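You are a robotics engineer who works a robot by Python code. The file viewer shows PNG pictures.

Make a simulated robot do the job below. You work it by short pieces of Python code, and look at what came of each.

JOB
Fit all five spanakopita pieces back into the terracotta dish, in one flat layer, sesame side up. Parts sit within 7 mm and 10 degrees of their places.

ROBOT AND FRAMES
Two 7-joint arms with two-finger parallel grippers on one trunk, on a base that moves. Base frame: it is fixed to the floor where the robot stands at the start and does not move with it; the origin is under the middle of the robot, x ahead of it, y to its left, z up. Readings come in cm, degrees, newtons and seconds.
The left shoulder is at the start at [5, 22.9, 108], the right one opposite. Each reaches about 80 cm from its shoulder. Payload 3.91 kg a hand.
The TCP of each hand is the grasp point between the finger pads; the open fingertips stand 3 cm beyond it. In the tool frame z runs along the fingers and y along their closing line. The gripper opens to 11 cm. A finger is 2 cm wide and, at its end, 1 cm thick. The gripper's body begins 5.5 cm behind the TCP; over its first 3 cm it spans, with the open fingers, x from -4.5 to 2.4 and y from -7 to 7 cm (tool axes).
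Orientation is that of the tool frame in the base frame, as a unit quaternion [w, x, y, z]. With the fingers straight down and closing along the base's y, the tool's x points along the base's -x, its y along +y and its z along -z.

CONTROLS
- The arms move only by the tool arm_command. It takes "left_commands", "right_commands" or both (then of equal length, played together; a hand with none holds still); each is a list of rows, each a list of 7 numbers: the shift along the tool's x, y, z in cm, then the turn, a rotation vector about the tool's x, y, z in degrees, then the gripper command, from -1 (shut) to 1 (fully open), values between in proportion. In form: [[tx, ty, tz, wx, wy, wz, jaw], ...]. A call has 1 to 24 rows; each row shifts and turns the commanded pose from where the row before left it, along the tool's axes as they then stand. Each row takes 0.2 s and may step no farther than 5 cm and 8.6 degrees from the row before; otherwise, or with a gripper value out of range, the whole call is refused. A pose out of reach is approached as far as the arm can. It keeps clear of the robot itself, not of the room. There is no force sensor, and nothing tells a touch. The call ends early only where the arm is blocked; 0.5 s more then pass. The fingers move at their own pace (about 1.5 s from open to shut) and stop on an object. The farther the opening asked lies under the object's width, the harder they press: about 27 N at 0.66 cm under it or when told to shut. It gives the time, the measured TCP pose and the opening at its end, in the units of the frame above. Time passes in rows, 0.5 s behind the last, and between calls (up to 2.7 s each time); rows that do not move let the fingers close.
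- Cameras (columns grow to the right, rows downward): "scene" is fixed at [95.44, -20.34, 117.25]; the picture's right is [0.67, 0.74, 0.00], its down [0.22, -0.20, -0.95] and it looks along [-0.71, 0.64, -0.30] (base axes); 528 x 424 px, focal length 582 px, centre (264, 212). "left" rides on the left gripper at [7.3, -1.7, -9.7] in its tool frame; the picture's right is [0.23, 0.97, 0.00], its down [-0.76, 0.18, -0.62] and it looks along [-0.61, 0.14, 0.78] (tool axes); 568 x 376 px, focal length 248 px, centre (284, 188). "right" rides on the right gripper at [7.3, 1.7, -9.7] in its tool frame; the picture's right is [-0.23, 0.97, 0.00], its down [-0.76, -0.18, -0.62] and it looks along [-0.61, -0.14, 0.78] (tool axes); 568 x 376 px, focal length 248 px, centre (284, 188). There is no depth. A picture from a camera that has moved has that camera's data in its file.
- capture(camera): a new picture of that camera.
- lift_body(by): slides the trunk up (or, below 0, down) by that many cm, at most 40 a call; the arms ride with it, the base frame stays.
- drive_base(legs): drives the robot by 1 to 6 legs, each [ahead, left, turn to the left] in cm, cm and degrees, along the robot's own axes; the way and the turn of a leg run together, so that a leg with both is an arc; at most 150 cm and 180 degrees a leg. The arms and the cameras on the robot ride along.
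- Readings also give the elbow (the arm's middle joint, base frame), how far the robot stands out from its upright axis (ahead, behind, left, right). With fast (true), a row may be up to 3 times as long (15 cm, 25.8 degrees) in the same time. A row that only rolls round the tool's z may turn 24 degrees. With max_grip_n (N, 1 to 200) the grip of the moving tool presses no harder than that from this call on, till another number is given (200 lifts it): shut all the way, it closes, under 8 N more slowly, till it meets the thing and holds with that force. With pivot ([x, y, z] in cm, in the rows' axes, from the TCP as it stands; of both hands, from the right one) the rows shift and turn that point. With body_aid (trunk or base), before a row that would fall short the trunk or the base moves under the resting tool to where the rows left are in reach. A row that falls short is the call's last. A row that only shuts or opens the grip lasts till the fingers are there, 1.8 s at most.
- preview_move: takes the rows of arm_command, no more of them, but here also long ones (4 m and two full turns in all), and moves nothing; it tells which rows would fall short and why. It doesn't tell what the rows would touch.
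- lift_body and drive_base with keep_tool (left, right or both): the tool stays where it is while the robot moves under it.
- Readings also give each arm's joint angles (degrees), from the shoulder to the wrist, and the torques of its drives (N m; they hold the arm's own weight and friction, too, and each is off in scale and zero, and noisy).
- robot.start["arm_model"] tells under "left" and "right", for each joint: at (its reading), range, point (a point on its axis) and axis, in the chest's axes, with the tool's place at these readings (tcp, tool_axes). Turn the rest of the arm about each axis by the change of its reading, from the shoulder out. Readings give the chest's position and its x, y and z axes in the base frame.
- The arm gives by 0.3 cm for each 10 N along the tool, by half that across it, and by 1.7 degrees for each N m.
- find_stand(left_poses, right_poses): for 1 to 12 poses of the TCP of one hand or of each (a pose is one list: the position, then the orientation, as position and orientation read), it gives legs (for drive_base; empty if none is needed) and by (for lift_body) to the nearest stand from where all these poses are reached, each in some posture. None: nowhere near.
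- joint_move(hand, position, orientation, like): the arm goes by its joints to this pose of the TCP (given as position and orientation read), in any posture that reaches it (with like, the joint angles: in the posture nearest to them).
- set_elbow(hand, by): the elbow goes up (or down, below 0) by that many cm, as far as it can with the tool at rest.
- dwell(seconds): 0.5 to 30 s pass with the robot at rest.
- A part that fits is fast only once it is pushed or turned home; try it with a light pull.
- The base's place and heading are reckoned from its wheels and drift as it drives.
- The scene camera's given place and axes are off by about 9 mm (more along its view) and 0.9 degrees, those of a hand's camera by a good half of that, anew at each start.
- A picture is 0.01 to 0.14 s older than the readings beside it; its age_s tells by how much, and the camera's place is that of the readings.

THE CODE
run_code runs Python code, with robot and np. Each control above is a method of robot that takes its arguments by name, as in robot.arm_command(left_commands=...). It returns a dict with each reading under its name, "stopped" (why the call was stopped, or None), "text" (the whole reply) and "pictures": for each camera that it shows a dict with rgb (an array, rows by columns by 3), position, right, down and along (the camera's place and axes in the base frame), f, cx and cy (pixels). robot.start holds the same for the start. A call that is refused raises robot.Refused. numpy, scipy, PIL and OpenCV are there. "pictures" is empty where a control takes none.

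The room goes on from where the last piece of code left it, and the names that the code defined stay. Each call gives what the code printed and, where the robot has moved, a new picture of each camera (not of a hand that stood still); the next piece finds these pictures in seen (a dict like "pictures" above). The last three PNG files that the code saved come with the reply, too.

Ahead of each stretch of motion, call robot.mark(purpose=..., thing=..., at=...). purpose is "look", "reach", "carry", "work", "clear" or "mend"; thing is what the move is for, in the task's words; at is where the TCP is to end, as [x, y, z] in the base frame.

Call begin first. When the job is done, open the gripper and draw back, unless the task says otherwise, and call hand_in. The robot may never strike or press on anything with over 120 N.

Request:
begin()

```text
The code runs in /workdir/runs/start0.
clock: 0.0
left_position: [32.46, 47.73, 104.48]
left_orientation: [0.0, 0.001, 1.0, 0.0]
left_grip_width: 11.01
left_joint angles: [23.2, 104.9, -5.6, 105.6, 108.6, -103.4, 14.0]
left_joint torques: [4.45, 10.31, 6.09, -1.41, -0.04, 0.02, 0.03]
left_elbow: [3.65, 53.05, 115.93]
right_position: [34.93, 4.55, 105.0]
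right_orientation: [0.0, 0.0, 1.0, 0.0]
right_grip_width: 11.01
right_joint angles: [125.1, 7.7, -97.3, 96.2, -55.6, 84.9, -95.3]
right_joint torques: [11.13, 1.65, 6.16, -3.47, -0.03, -0.08, -0.12]
right_elbow: [30.26, -25.08, 125.59]
trunk travel left (down, up): [-30.0, 20.3]
robot x, y, heading: [-0.14, 0.33, 0.2]
stands out: [39.5, 29.5, 59.1, 30.1]
chest position: [0.07, -0.02, 107.93]
chest axes: [[1.0, 0.0, 0.0], [0.0, 1.0, 0.0], [0.0, 0.0, 1.0]]
at 0 s; pictures: scene, right, left
```

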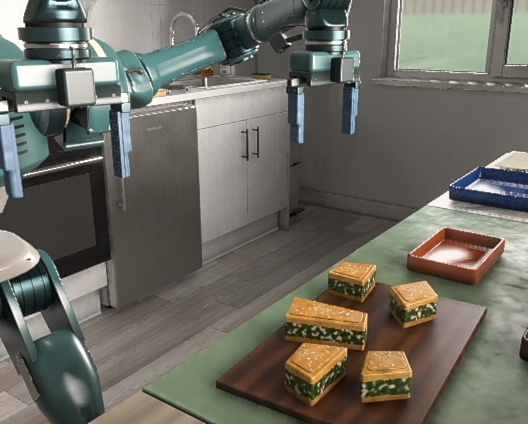

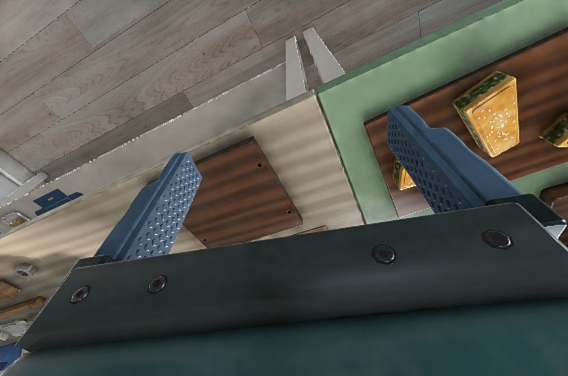

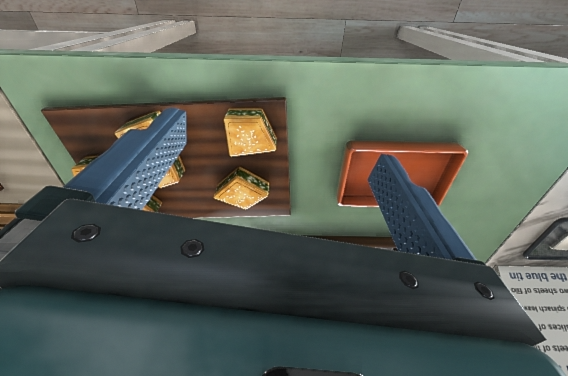

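```python
import cv2, pickle
from PIL import Image
S=robot.start
print(S.keys())
for k,p in S['pictures'].items():
    print(k,{a:(b if a!='rgb' else b.shape) for a,b in p.items()})
print(S['arm_model'])
print(S['text'])
def up(p,name,box=None,s=3):
    im=p['rgb'] if isinstance(p,dict) else p
    if box: im=im[box[1]:box[3],box[0]:box[2]]
    im=cv2.resize(np.ascontiguousarray(im),None,fx=s,fy=s,interpolation=cv2.INTER_CUBIC)
    Image.fromarray(im).save(name)
P0=S['pictures']
up(P0['scene'],'a.png',(200,140,528,424),4)
up(P0['left'],'b.png',None,3)
up(P0['right'],'c.png',None,3)
```

```text
dict_keys(['stopped', 'text', 'clock', 'left_position', 'left_orientation', 'left_grip_width', 'left_joint angles', 'left_joint torques', 'left_elbow', 'right_position', 'right_orientation', 'right_grip_width', 'right_joint angles', 'right_joint torques', 'right_elbow', 'trunk travel left (down, up)', 'robot x, y, heading', 'stands out', 'chest position', 'chest axes', 'pictures', 'arm_model'])
scene {'position': array([ 95.44, -20.34, 117.25]), 'right': array([0.6712, 0.7413, 0.    ]), 'down': array([ 0.2233, -0.2022, -0.9535]), 'along': array([-0.7068,  0.64  , -0.3012]), 'f': 582.5, 'cx': 264.0, 'cy': 212.0, 'age_s': 0.051, 'rgb': (424, 528, 3)}
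right {'position': array([ 27.6 ,   6.35, 114.73]), 'right': array([2.261e-01, 9.742e-01, 1.000e-04]), 'down': array([ 0.7601, -0.1764,  0.6254]), 'along': array([ 0.6092, -0.1412, -0.7804]), 'f': 247.8, 'cx': 284.0, 'cy': 188.0, 'age_s': 0.042, 'rgb': (376, 568, 3)}
left {'position': array([ 25.15,  45.98, 114.24]), 'right': array([-0.2268,  0.974 ,  0.0019]), 'down': array([0.7614, 0.1762, 0.6239]), 'along': array([ 0.6073,  0.143 , -0.7815]), 'f': 247.8, 'cx': 284.0, 'cy': 188.0, 'age_s': 0.031, 'rgb': (376, 568, 3)}
{'left': {'at': [23.24, 104.91, -5.58, 105.58, 108.58, -103.4, 14.0], 'range': [[-66.0, 170.0], [-23.0, 147.0], [-147.0, 147.0], [2.0, 144.0], [-164.0, 164.0], [-115.0, 115.0], [-172.0, 172.0]], 'point': [[5.0, 16.46, 0.0], [5.0, 22.9, 0.0], [4.06, 31.89, 2.2], [3.75, 52.91, 7.94], [13.13, 52.52, 10.79], [32.39, 47.72, 15.52], [32.39, 47.72, 10.02]], 'axis': [[0.0, -1.0, 0.0], [0.9188, 0.0, 0.3947], [0.1016, -0.9663, -0.2364], [0.2903, 0.2561, -0.922], [-0.9439, 0.2354, -0.2318], [-0.242, -0.9703, -0.0001], [-0.0001, 0.0, 1.0]], 'slides': [False, False, False, False, False, False, False], 'tcp': [32.39, 47.72, -3.48], 'tool_axes': [[-1.0, 0.0001, -0.0001], [0.0001, 1.0, 0.0], [0.0001, 0.0, -1.0]]}, 'right': {'at': [125.05, 7.73, -97.29, 96.24, -55.61, 84.89, -95.33], 'range': [[-66.0, 170.0], [-23.0, 147.0], [-147.0, 147.0], [2.0, 144.0], [-164.0, 164.0], [-115.0, 115.0], [-172.0, 172.0]], 'point': [[5.0, -16.46, 0.0], [5.0, -22.9, 0.0], [12.54, -24.15, 5.29], [30.51, -25.1, 17.59], [33.05, -15.64, 17.86], [34.95, 4.59, 16.05], [34.95, 4.59, 10.55]], 'axis': [[0.0, -1.0, 0.0], [0.5744, 0.0, -0.8186], [0.8112, -0.1345, 0.5691], [-0.5557, 0.1257, 0.8218], [0.0929, 0.9917, -0.0889], [-0.9956, 0.0932, -0.0004], [0.0004, 0.0001, -1.0]], 'slides': [False, False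, False, False, False, False, False], 'tcp': [34.96, 4.6, -2.95], 'tool_axes': [[-1.0, 0.0004, -0.0004], [0.0004, 1.0, 0.0001], [0.0004, 0.0001, -1.0]]}}
clock: 0.0
left_position: [32.46, 47.73, 104.48]
left_orientation: [0.0, 0.001, 1.0, 0.0]
left_grip_width: 11.01
left_joint angles: [23.2, 104.9, -5.6, 105.6, 108.6, -103.4, 14.0]
left_joint torques: [4.45, 10.31, 6.09, -1.41, -0.04, 0.02, 0.03]
left_elbow: [3.65, 53.05, 115.93]
right_position: [34.93, 4.55, 105.0]
right_orientation: [0.0, 0.0, 1.0, 0.0]
right_grip_width: 11.01
right_joint angles: [125.1, 7.7, -97.3, 96.2, -55.6, 84.9, -95.3]
right_joint torques: [11.13, 1.65, 6.16, -3.47, -0.03, -0.08, -0.12]
right_elbow: [30.26, -25.08, 125.59]
trunk travel left (down, up): [-30.0, 20.3]
robot x, y, heading: [-0.14, 0.33, 0.2]
stands out: [39.5, 29.5, 59.1, 30.1]
chest position: [0.07, -0.02, 107.93]
chest axes: [[1.0, 0.0, 0.0], [0.0, 1.0, 0.0], [0.0, 0.0, 1.0]]
at 0 s; pictures: a.png, b.png, c.png
```

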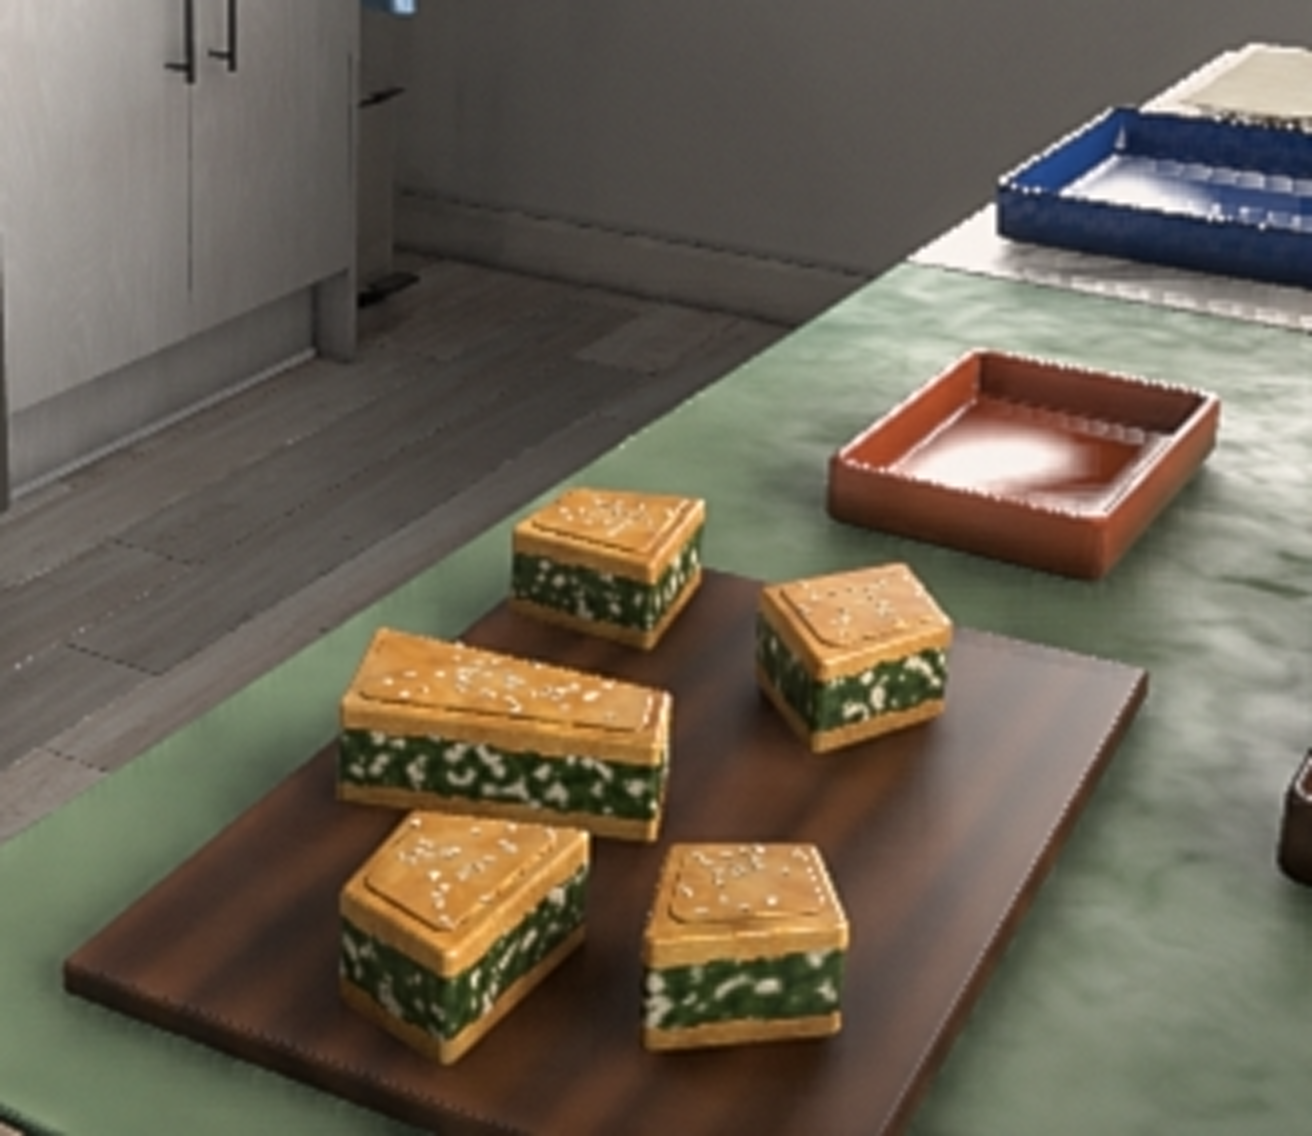

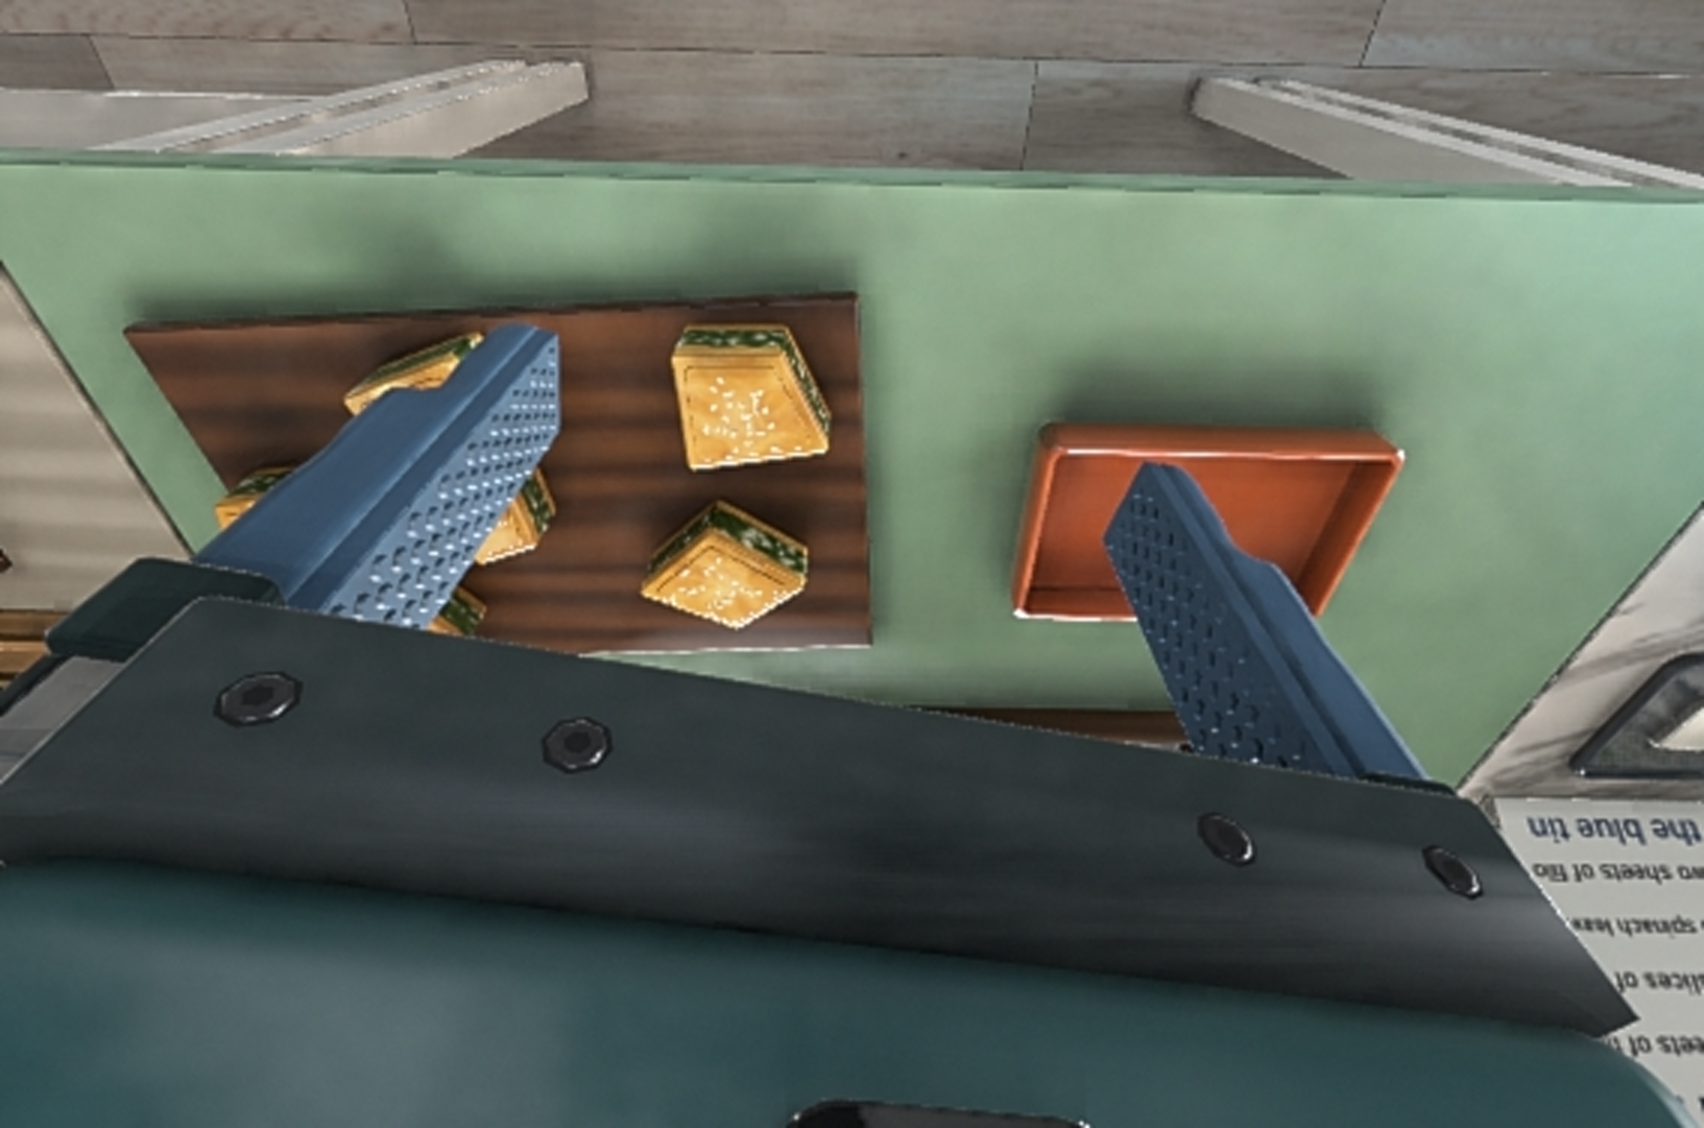

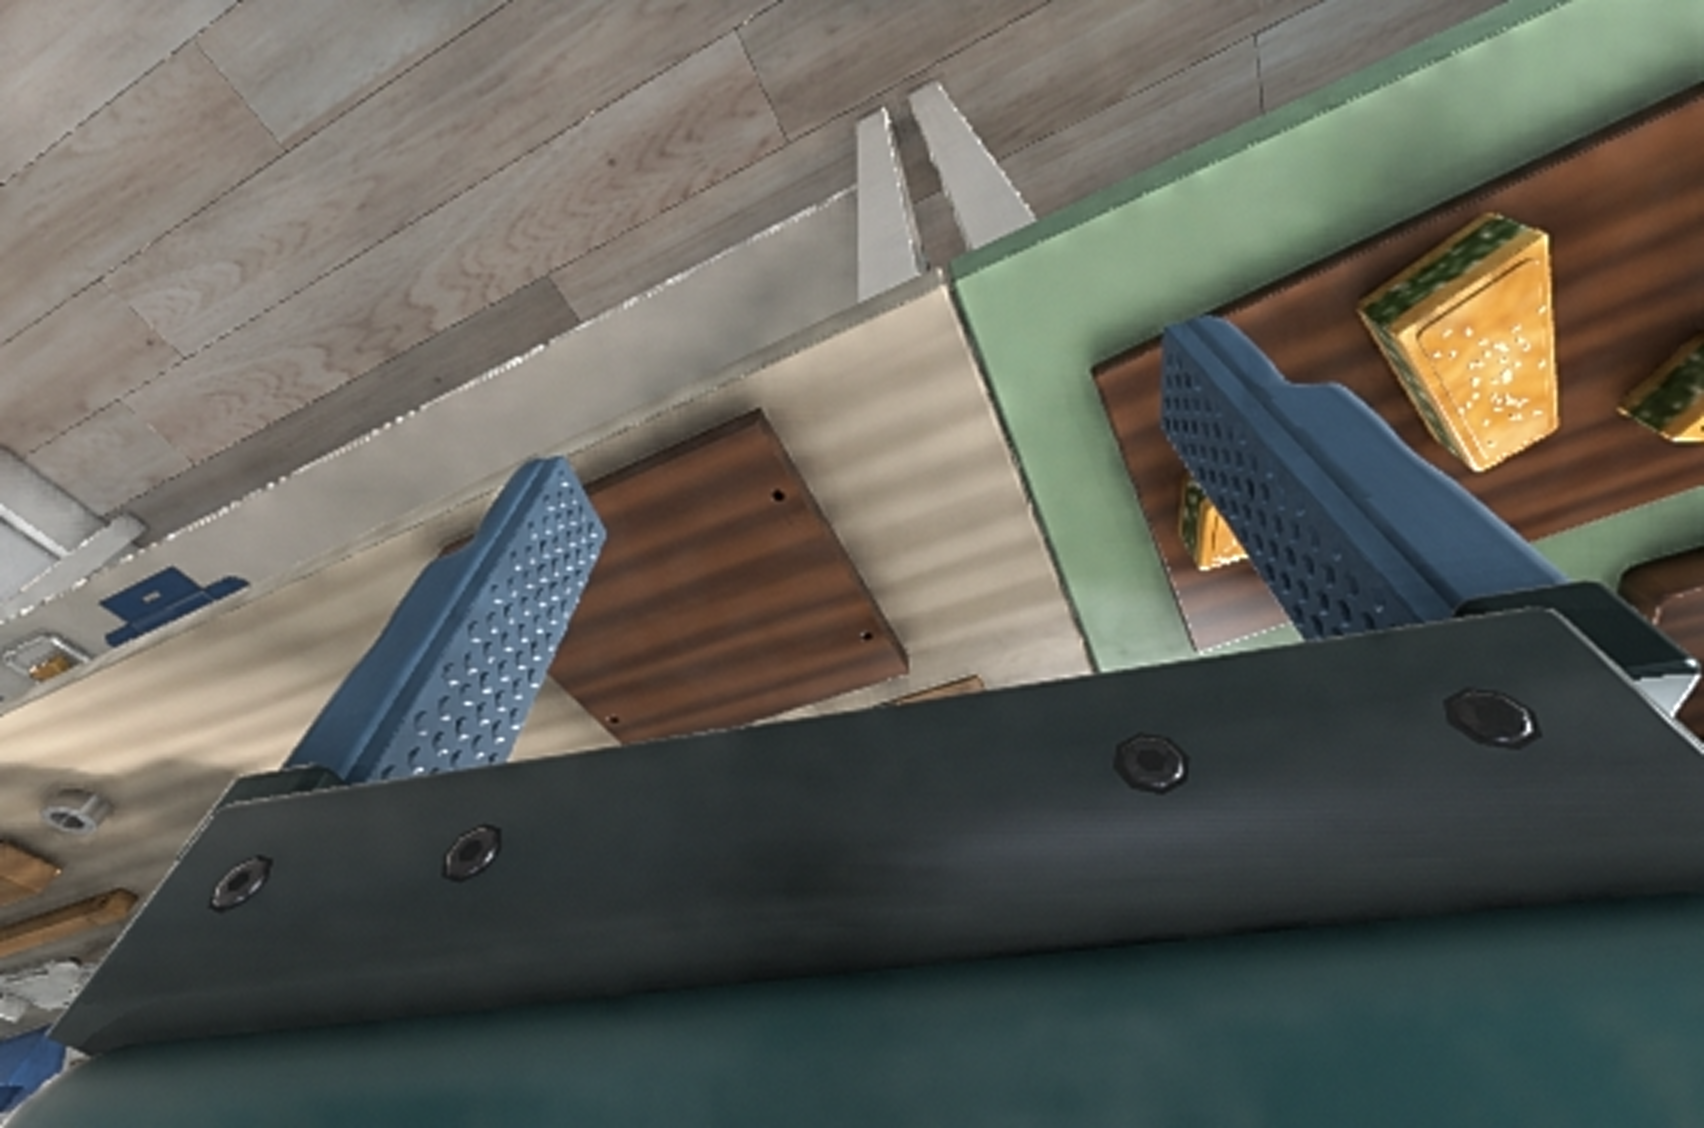

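```python
def ray(p,u,v):
    d=p['along']+p['right']*(u-p['cx'])/p['f']+p['down']*(v-p['cy'])/p['f']
    return p['position'],d/np.linalg.norm(d)
def onz(p,u,v,z):
    o,d=ray(p,u,v); return o+d*(z-o[2])/d[2]
def proj(p,X):
    X=np.asarray(X,float)-p['position']
    z=X@p['along']
    return np.stack([p['cx']+p['f']*(X@p['right'])/z,p['cy']+p['f']*(X@p['down'])/z],-1)
def tri(obs):
    A=np.zeros((3,3));b=np.zeros(3)
    for p,u,v in obs:
        o,d=ray(p,u,v);M=np.eye(3)-np.outer(d,d);A+=M;b+=M@o
    X=np.linalg.solve(A,b)
    return X,[np.round(proj(p,X)-[u,v],1) for p,u,v in obs]
sc=lambda X,Y:(P0['scene'],200+X/4,140+Y/4)
lf=lambda X,Y:(P0['left'],X/3,Y/3)
rt=lambda X,Y:(P0['right'],X/3,Y/3)
np.set_printoptions(precision=2,suppress=True,linewidth=150)
print('board00',tri([sc(65,965),lf(125,328),rt(1093,370)]))
print('board11',tri([sc(1146,670),lf(870,643)]))
print('dish00',tri([sc(833,455),lf(1047,447)]))
print('dish10',tri([sc(1105,520),lf(1015,614)]))
print('dish01',tri([sc(975,351),lf(1404,455)]))
print('A',tri([sc(513,530),lf(672,360)]),tri([sc(655,562),lf(692,470)]),tri([sc(705,500),lf(829,452)]),tri([sc(572,489),lf(786,352)]))
print('B',tri([sc(757,592),lf(714,535)]),tri([sc(820,660),lf(641,593)]),tri([sc(952,624),lf(738,629)]),tri([sc(905,563),lf(806,585)]))
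up(P0['scene'],'a.png',(275,250,450,415),8)
up(P0['left'],'b.png',(190,90,300,220),10)
up(P0['left'],'c.png',(325,125,480,220),10)
```

```text
board00 (array([46.97, 14.88, 77.81]), [array([-6.7, -2.5]), array([7.6, 1.6]), array([-0.5,  2.6])])
board11 (array([59.98, 55.53, 78.03]), [array([-1.3,  0.9]), array([0.5, 1. ])])
dish00 (array([42.32, 60.91, 79.76]), [array([-2.3,  1.3]), array([1.4, 2.6])])
dish10 (array([53.84, 63.41, 79.74]), [array([-1.2,  1. ]), array([0.6, 1.2])])
dish01 (array([38.26, 79.63, 79.37]), [array([-0.,  0.]), array([0.1, 0.1])])
A (array([41.03, 41.48, 81.64]), [array([-3.1,  0.6]), array([2.2, 3. ])]) (array([46.73, 42.93, 81.71]), [array([-3.1,  1. ]), array([1.8, 2.7])]) (array([44.14, 49.47, 81.53]), [array([-2.2,  0.9]), array([1.3, 2.2])]) (array([39.6 , 46.56, 81.42]), [array([-3.2,  0.8]), array([2.1, 3.4])])
B (array([50.57, 44.32, 81.46]), [array([-1.5,  0.6]), array([0.8, 1.2])]) (array([55.59, 40.76, 81.76]), [array([-2.4,  1.1]), array([1.1, 1.8])]) (array([57.09, 46.55, 81.76]), [array([-1.7,  0.9]), array([0.7, 1.3])]) (array([52.95, 49.95, 81.61]), [array([-2. ,  1.1]), array([0.9, 1.7])])
at 0 s; pictures: a.png, b.png, c.png
```

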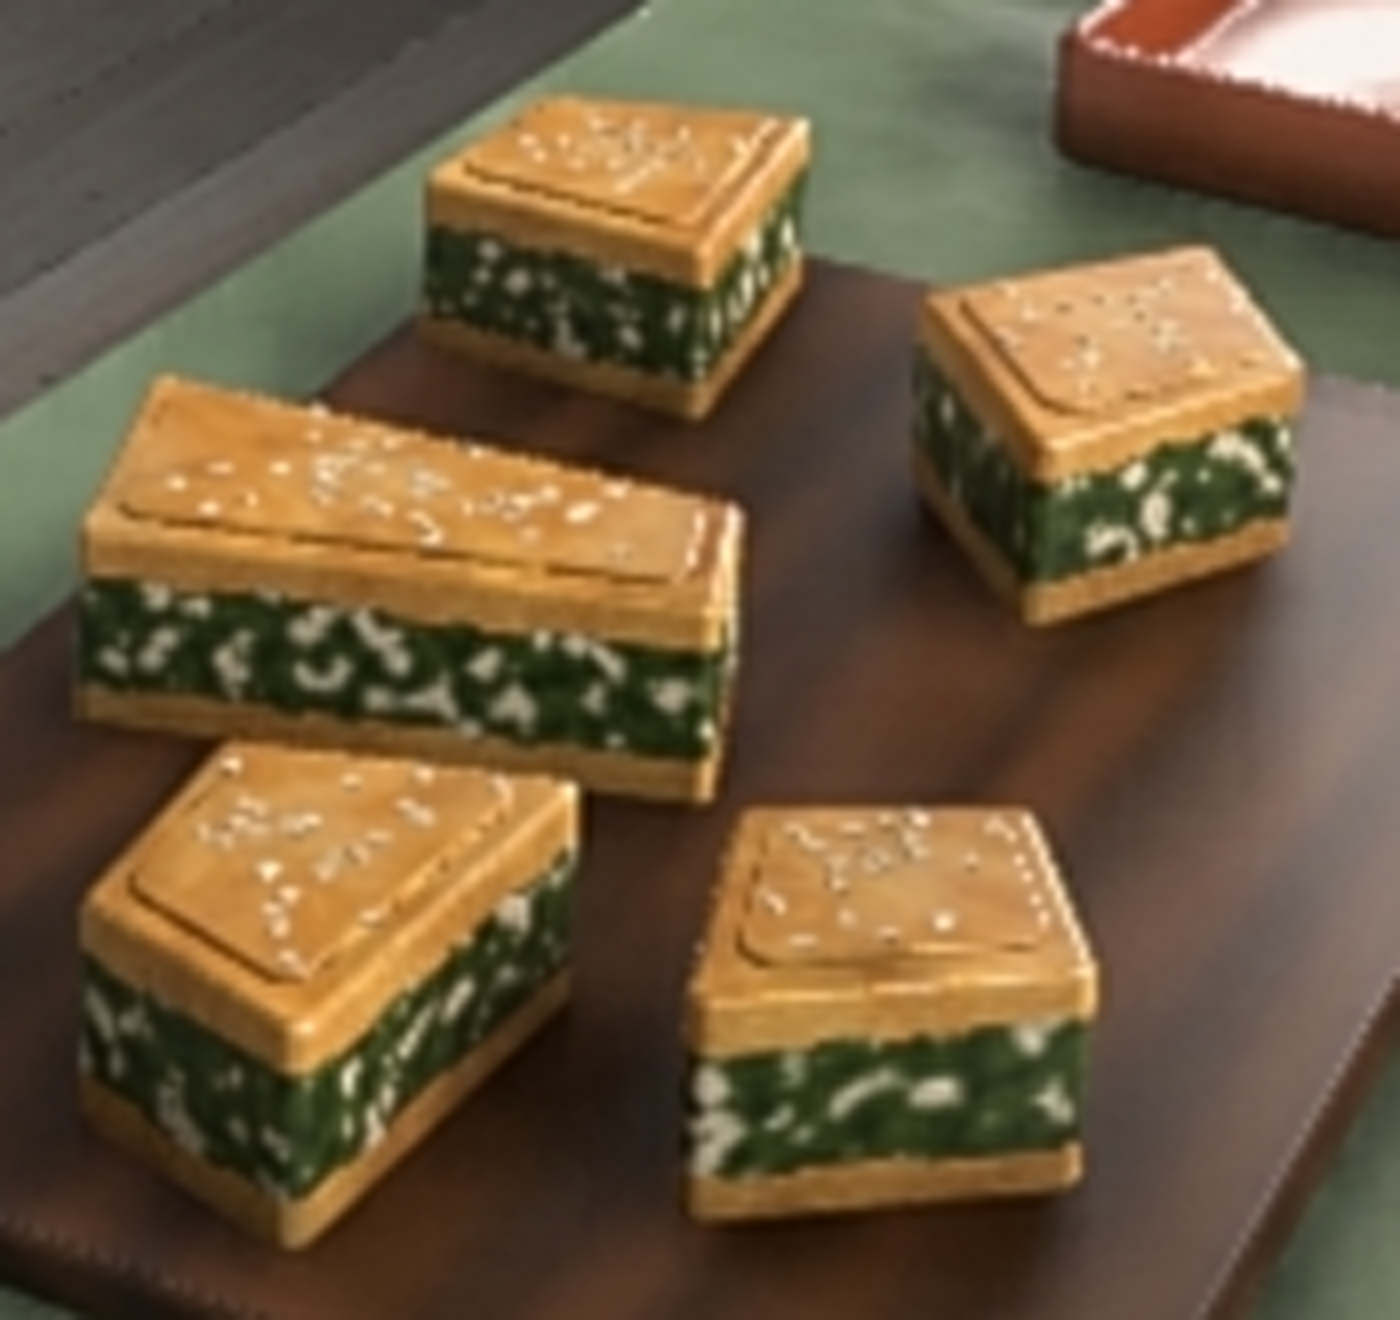

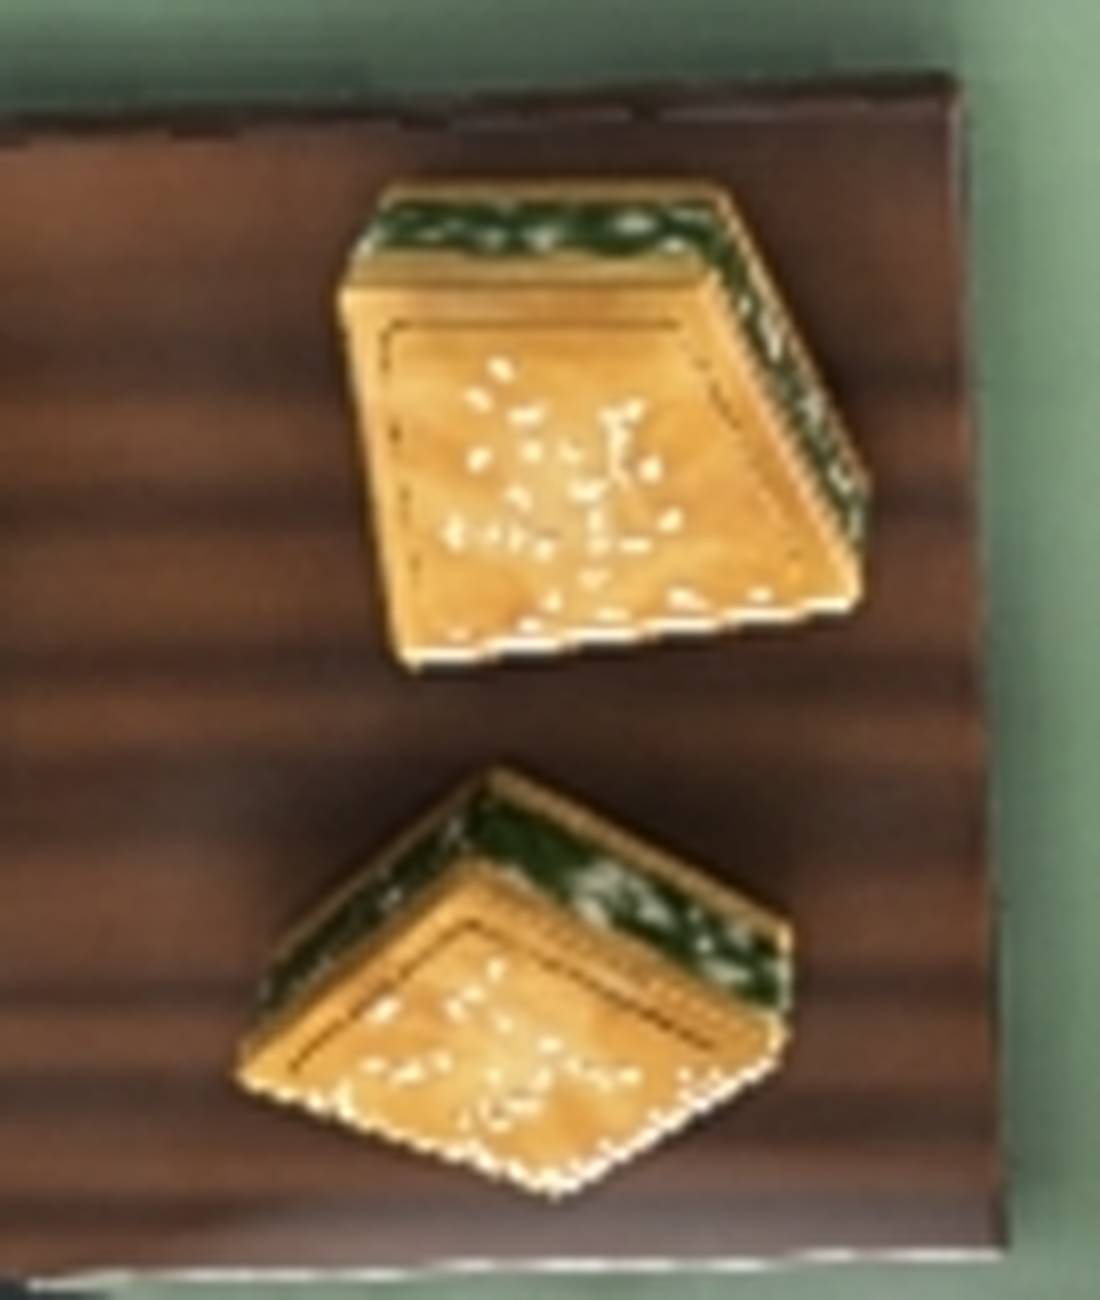

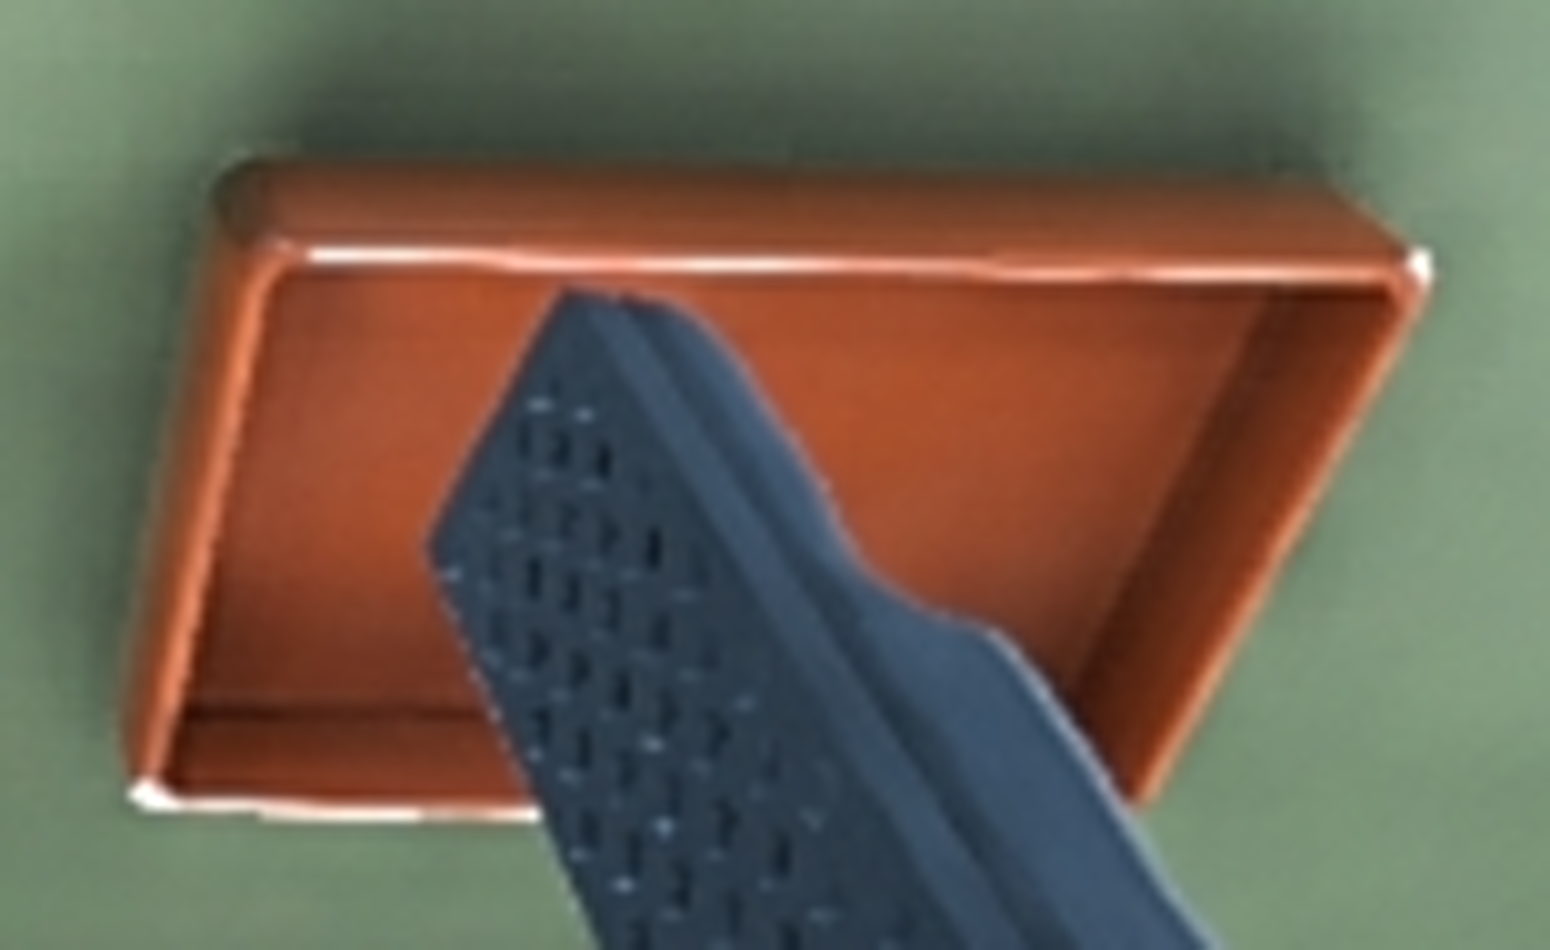

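```python
s8=lambda X,Y:(275+X/8,250+Y/8)
tops={'A':[(425,178),(705,248),(810,120),(540,97)],
'B':[(918,297),(1040,445),(1305,372),(1208,247)],
'C':[(80,527),(718,600),(745,510),(165,378)],
'D':[(80,910),(298,1030),(580,783),(228,742)],
'E':[(690,1003),(1098,972),(1030,808),(745,808)]}
def desc(Q):
    Q=np.array(Q)[:,:2];n=len(Q)
    e=np.roll(Q,-1,0)-Q;L=np.linalg.norm(e,axis=1)
    ang=[180-np.degrees(np.arctan2(e[i-1,0]*e[i,1]-e[i-1,1]*e[i,0],e[i-1]@e[i])) for i in range(n)]
    ar=0.5*np.sum(Q[:,0]*np.roll(Q[:,1],-1)-Q[:,1]*np.roll(Q[:,0],-1))
    return 'L',L,'ang',np.round(ang,1),'area',round(ar,1),'dir',np.round(np.degrees(np.arctan2(e[:,1],e[:,0])),1)
Q0={}
for k,t in tops.items():
    Q0[k]=np.array([onz(P0['scene'],*s8(*x),81.6) for x in t])
    print(k,Q0[k][:,:2].tolist().__repr__()[:0],Q0[k][:,:2].ravel(),*desc(Q0[k]))
l10=lambda X,Y:(190+X/10,90+Y/10)
for k,t in {'A':[(338,288),(403,672),(864,606),(708,277)],'B':[(470,868),(235,1078),(557,1200),(792,1038)]}.items():
    q=np.array([onz(P0['left'],*l10(*x),81.6) for x in t]);print(k,q[:,:2].ravel(),*desc(q))
q=np.array([onz(P0['right'],x[0]/3,x[1]/3,81.6) for x in [(1392,325),(1478,472),(1560,428),(1550,232)]]);print('C',q[:,:2].ravel(),*desc(q))
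d10=lambda X,Y:(325+X/10,125+Y/10)
q=np.array([onz(P0['left'],*d10(*x),79.6) for x in [(280,268),(168,792),(1395,290)]]);print(q,*desc(q))
up(P0['scene'],'a.png',(395,215,520,295),12)
up(P0['right'],'b.png',(430,55,568,175),10)
up(P0['left'],'c.png',(30,95,200,225),9)
```

```text
A  [41.07 42.14 46.71 43.55 44.24 49.91 39.89 46.87] L [5.81 6.82 5.31 4.87] ang [ 89.9  82.9  76.2 111. ] area 31.7 dir [  14.1  111.2 -145.   -76.1]
B  [50.63 44.71 55.56 41.39 57.01 47.17 52.92 50.48] L [5.93 5.96 5.26 6.2 ] ang [102.4  70.2 114.8  72.6] area 32.2 dir [ -34.    75.8  141.  -111.6]
C  [46.81 27.37 55.3  33.12 53.69 35.85 43.86 32.29] L [10.25  3.17 10.45  5.73] ang [ 86.9  93.5 100.7  78.9] area 45.6 dir [  34.1  120.6 -160.1  -59. ]
D  [54.94 19.49 58.98 19.62 57.42 27.26 53.15 24.28] L [4.04 7.8  5.2  5.11] ang [108.6  80.3  66.6 104.5] area 28.4 dir [   1.8  101.5 -145.1  -69.6]
E  [62.08 23.99 65.33 28.69 62.23 31.55 59.47 28.49] L [5.72 4.22 4.12 5.21] ang [ 64.8  98.   89.5 107.7] area 22.2 dir [  55.3  137.3 -132.2  -59.9]
A [40.5  41.1  46.49 42.56 43.76 49.21 39.2  46.04] L [6.16 7.18 5.55 5.11] ang [ 91.1  81.4  77.6 109.9] area 35.2 dir [  13.7  112.3 -145.3  -75.2]
B [49.97 43.98 55.4  40.5  57.05 46.34 52.33 49.77] L [6.45 6.07 5.83 6.25] ang [100.4  73.2 110.2  76.3] area 36.5 dir [ -32.6   74.2  144.1 -112.2]
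C [45.46 27.39 54.85 33.43 52.98 36.67 42.67 33.  ] L [11.17  3.75 10.95  6.27] ang [ 83.7  92.8 100.3  83.2] area 54.9 dir [  32.7  119.9 -160.4  -63.6]
[[42.35 61.41 79.6 ]
 [53.42 63.84 79.6 ]
 [38.66 79.12 79.6 ]] L [11.34 21.25 18.09] ang [89.4 58.4 32.3] area 102.6 dir [ 12.4 134.  -78.2]
at 0 s; pictures: a.png, b.png, c.png
```

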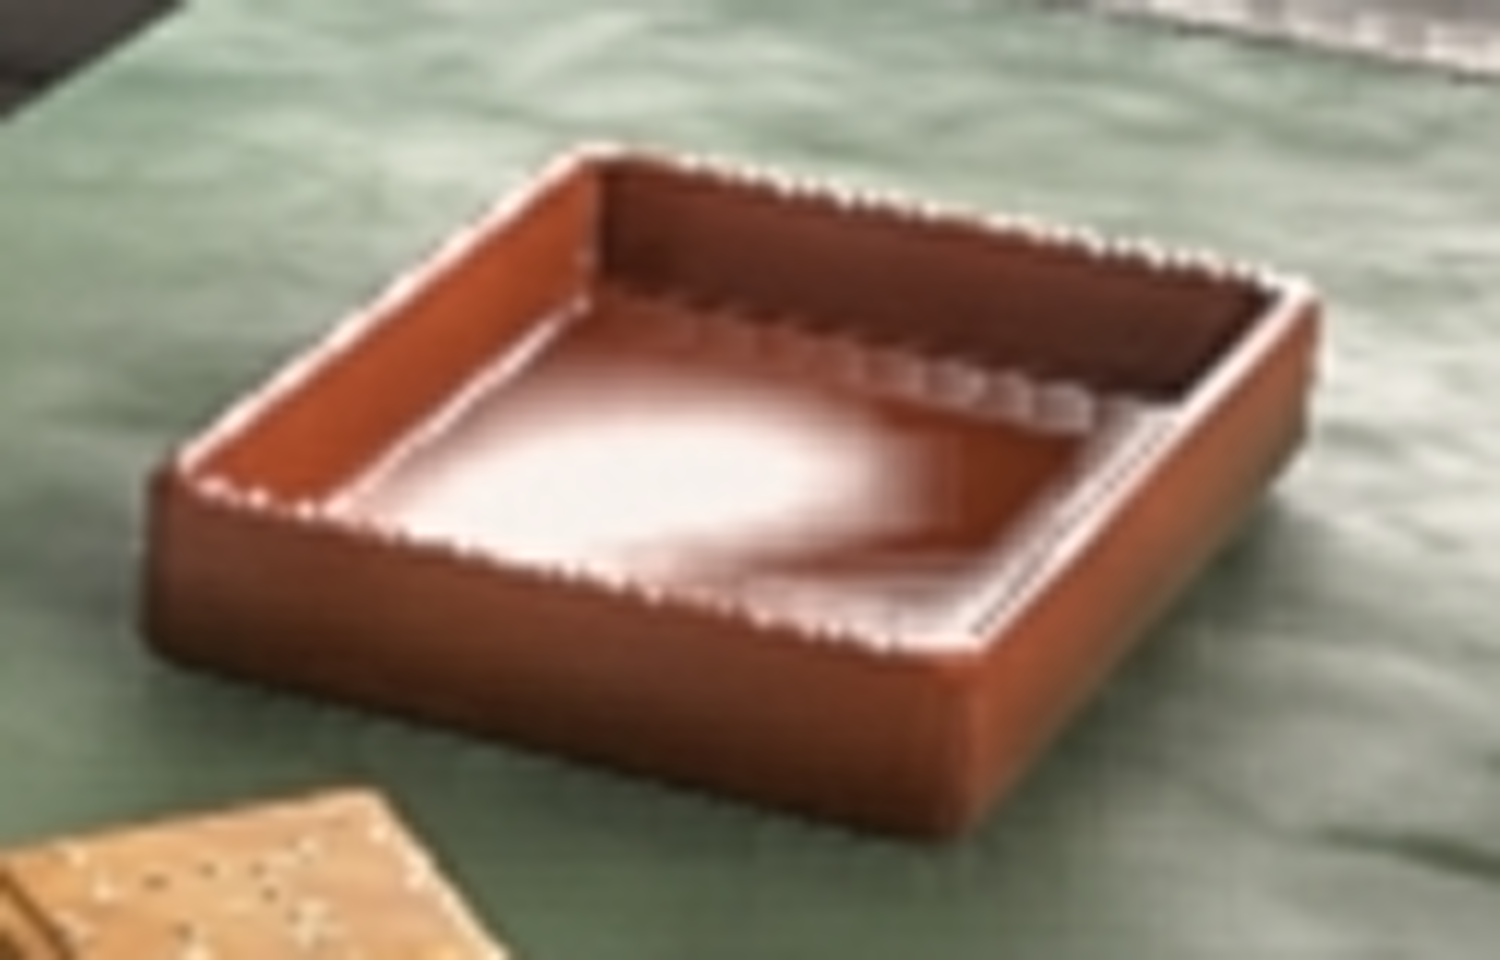

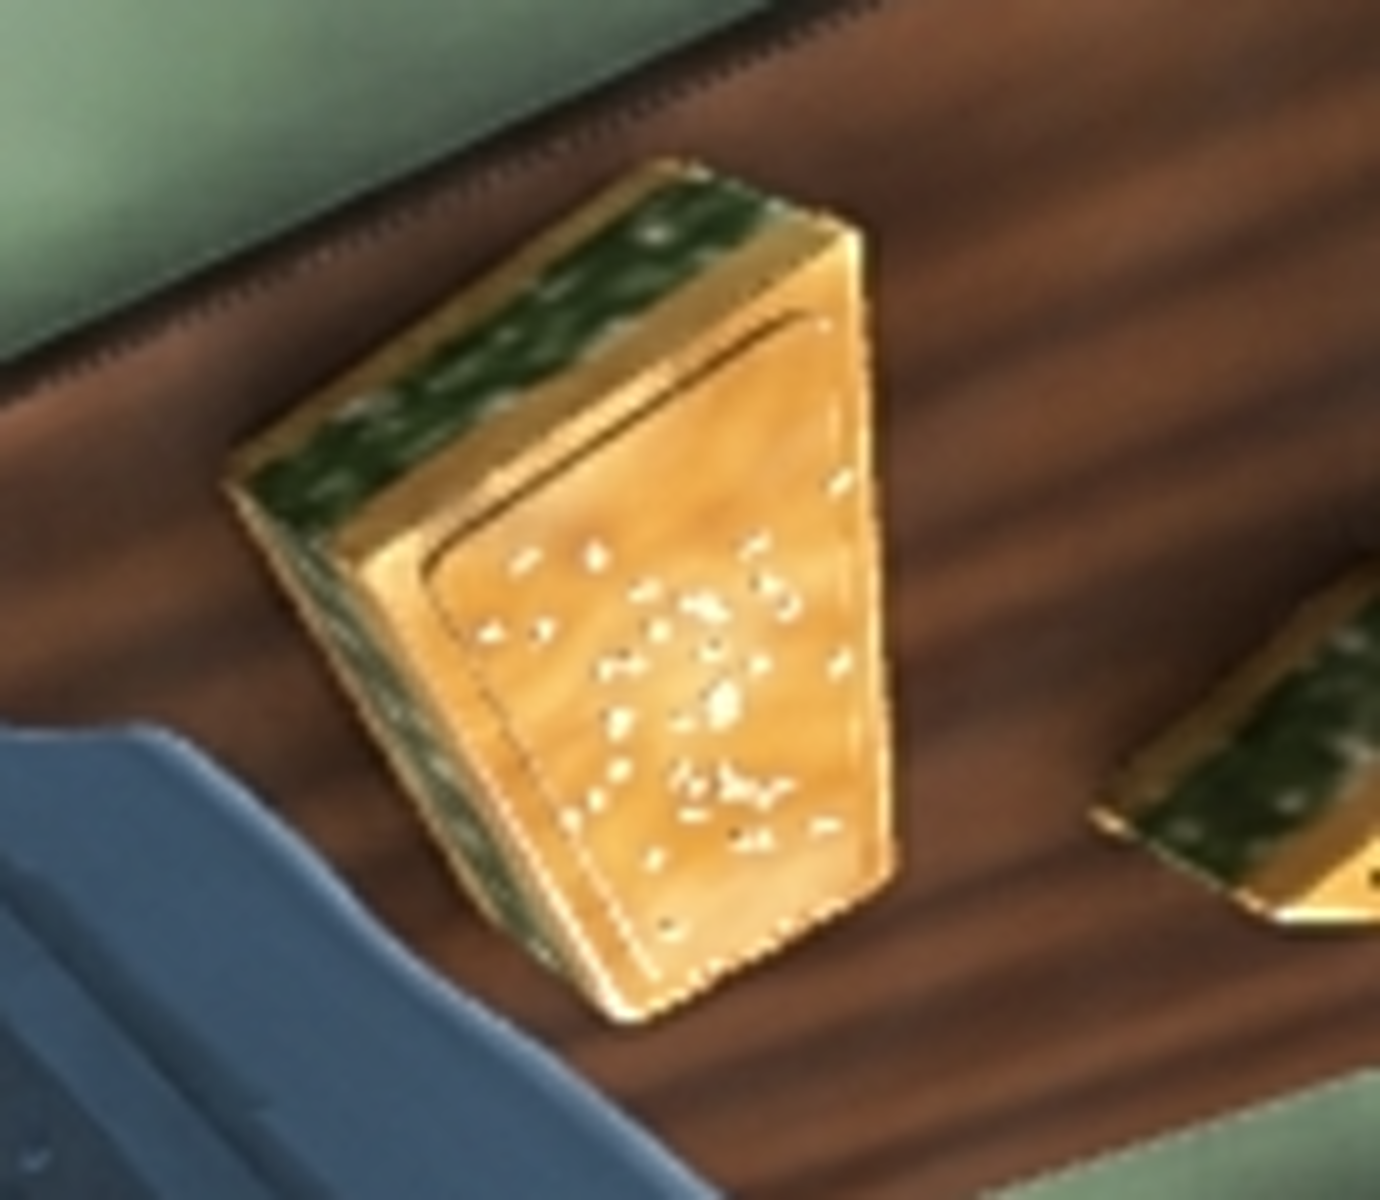

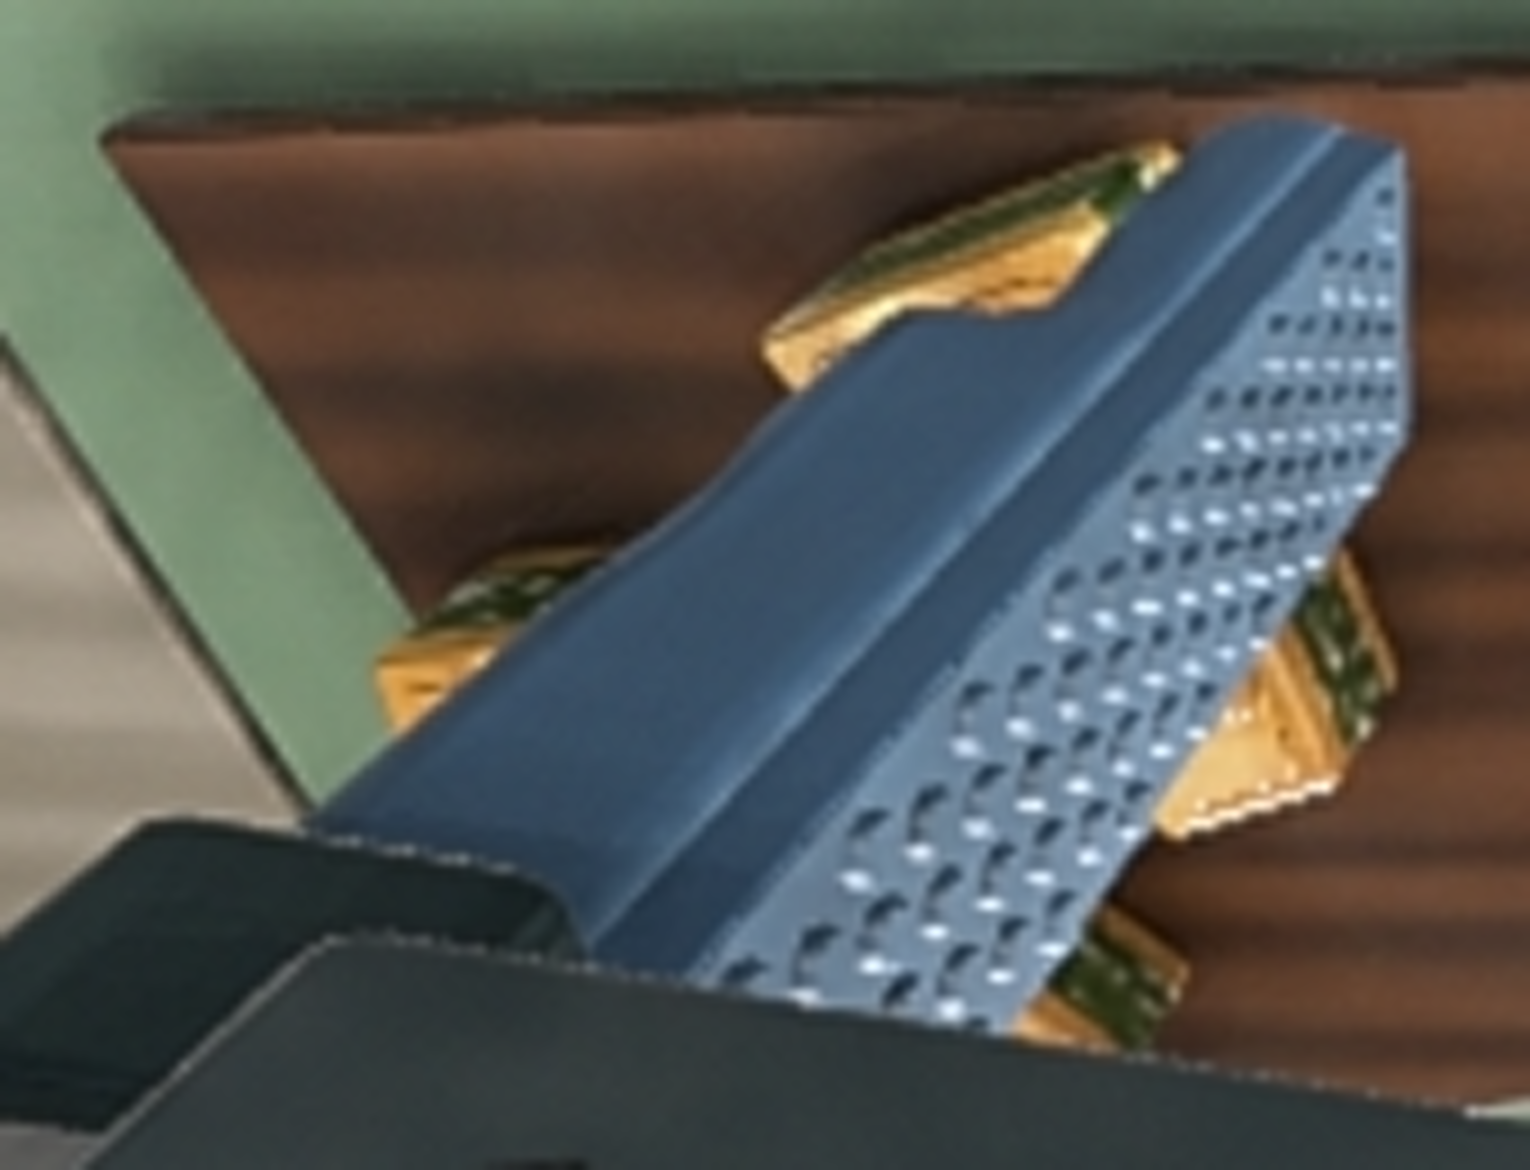

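```python
from scipy.spatial.transform import Rotation as Rot
for X,Y in [(0,165),(850,185),(1700,202)]:
    print('edge',onz(*lf(X,Y),76.8))
print('edge r',onz(*rt(950,283),76.8),onz(*rt(1560,0),76.8))
print('legs',onz(*lf(585,80),0),onz(*lf(1195,95),0),onz(*rt(925,90),0))
def Rdown(yaw):  # yaw 0: tool x = -base x, y=+y
    return Rot.from_euler('z',yaw,degrees=True).as_matrix()@np.diag([-1.,1,-1])
def quat(R):
    q=Rot.from_matrix(R).as_quat();return [q[3],q[0],q[1],q[2]]
def Rq(q): return Rot.from_quat([q[1],q[2],q[3],q[0]]).as_matrix()
poses=[[62.3,28.2,84]+quat(Rdown(50)),[56,22.7,84]+quat(Rdown(-75)),[50,32,84]+quat(Rdown(25)),[43,45,84]+quat(Rdown(-70)),[54,46,84]+quat(Rdown(-35)),[48,78,84]+quat(Rdown(-70)),[42,76,84]+quat(Rdown(12)),[47,65,84]+quat(Rdown(12))]
print(robot.find_stand(left_poses=poses))
print(robot.find_stand(right_poses=poses))
up(P0['scene'],'a.png',None,3)
```

```text
edge [40.5  10.24 76.8 ]
edge [32.63 47.7  76.8 ]
edge [24.38 86.36 76.8 ]
edge r [40.72  8.36 76.8 ] [35.09 34.17 76.8 ]
legs [43.71 15.07  0.  ] [27.32 92.8   0.  ] [41.88 12.86  0.  ]
{'stopped': None, 'text': 'legs: [[7.5, 22.5, 0.0], [0.0, 0.0, -15.0]]\nby: 0.0', 'legs': [[7.5, 22.5, 0.0], [0.0, 0.0, -15.0]], 'by': 0.0, 'pictures': {}}
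{'stopped': None, 'text': 'legs: [[7.5, 60.0, 0.0], [0.0, 0.0, 15.0]]\nby: 0.0', 'legs': [[7.5, 60.0, 0.0], [0.0, 0.0, 15.0]], 'by': 0.0, 'pictures': {}}
at 0 s; pictures: scene, a.png
```

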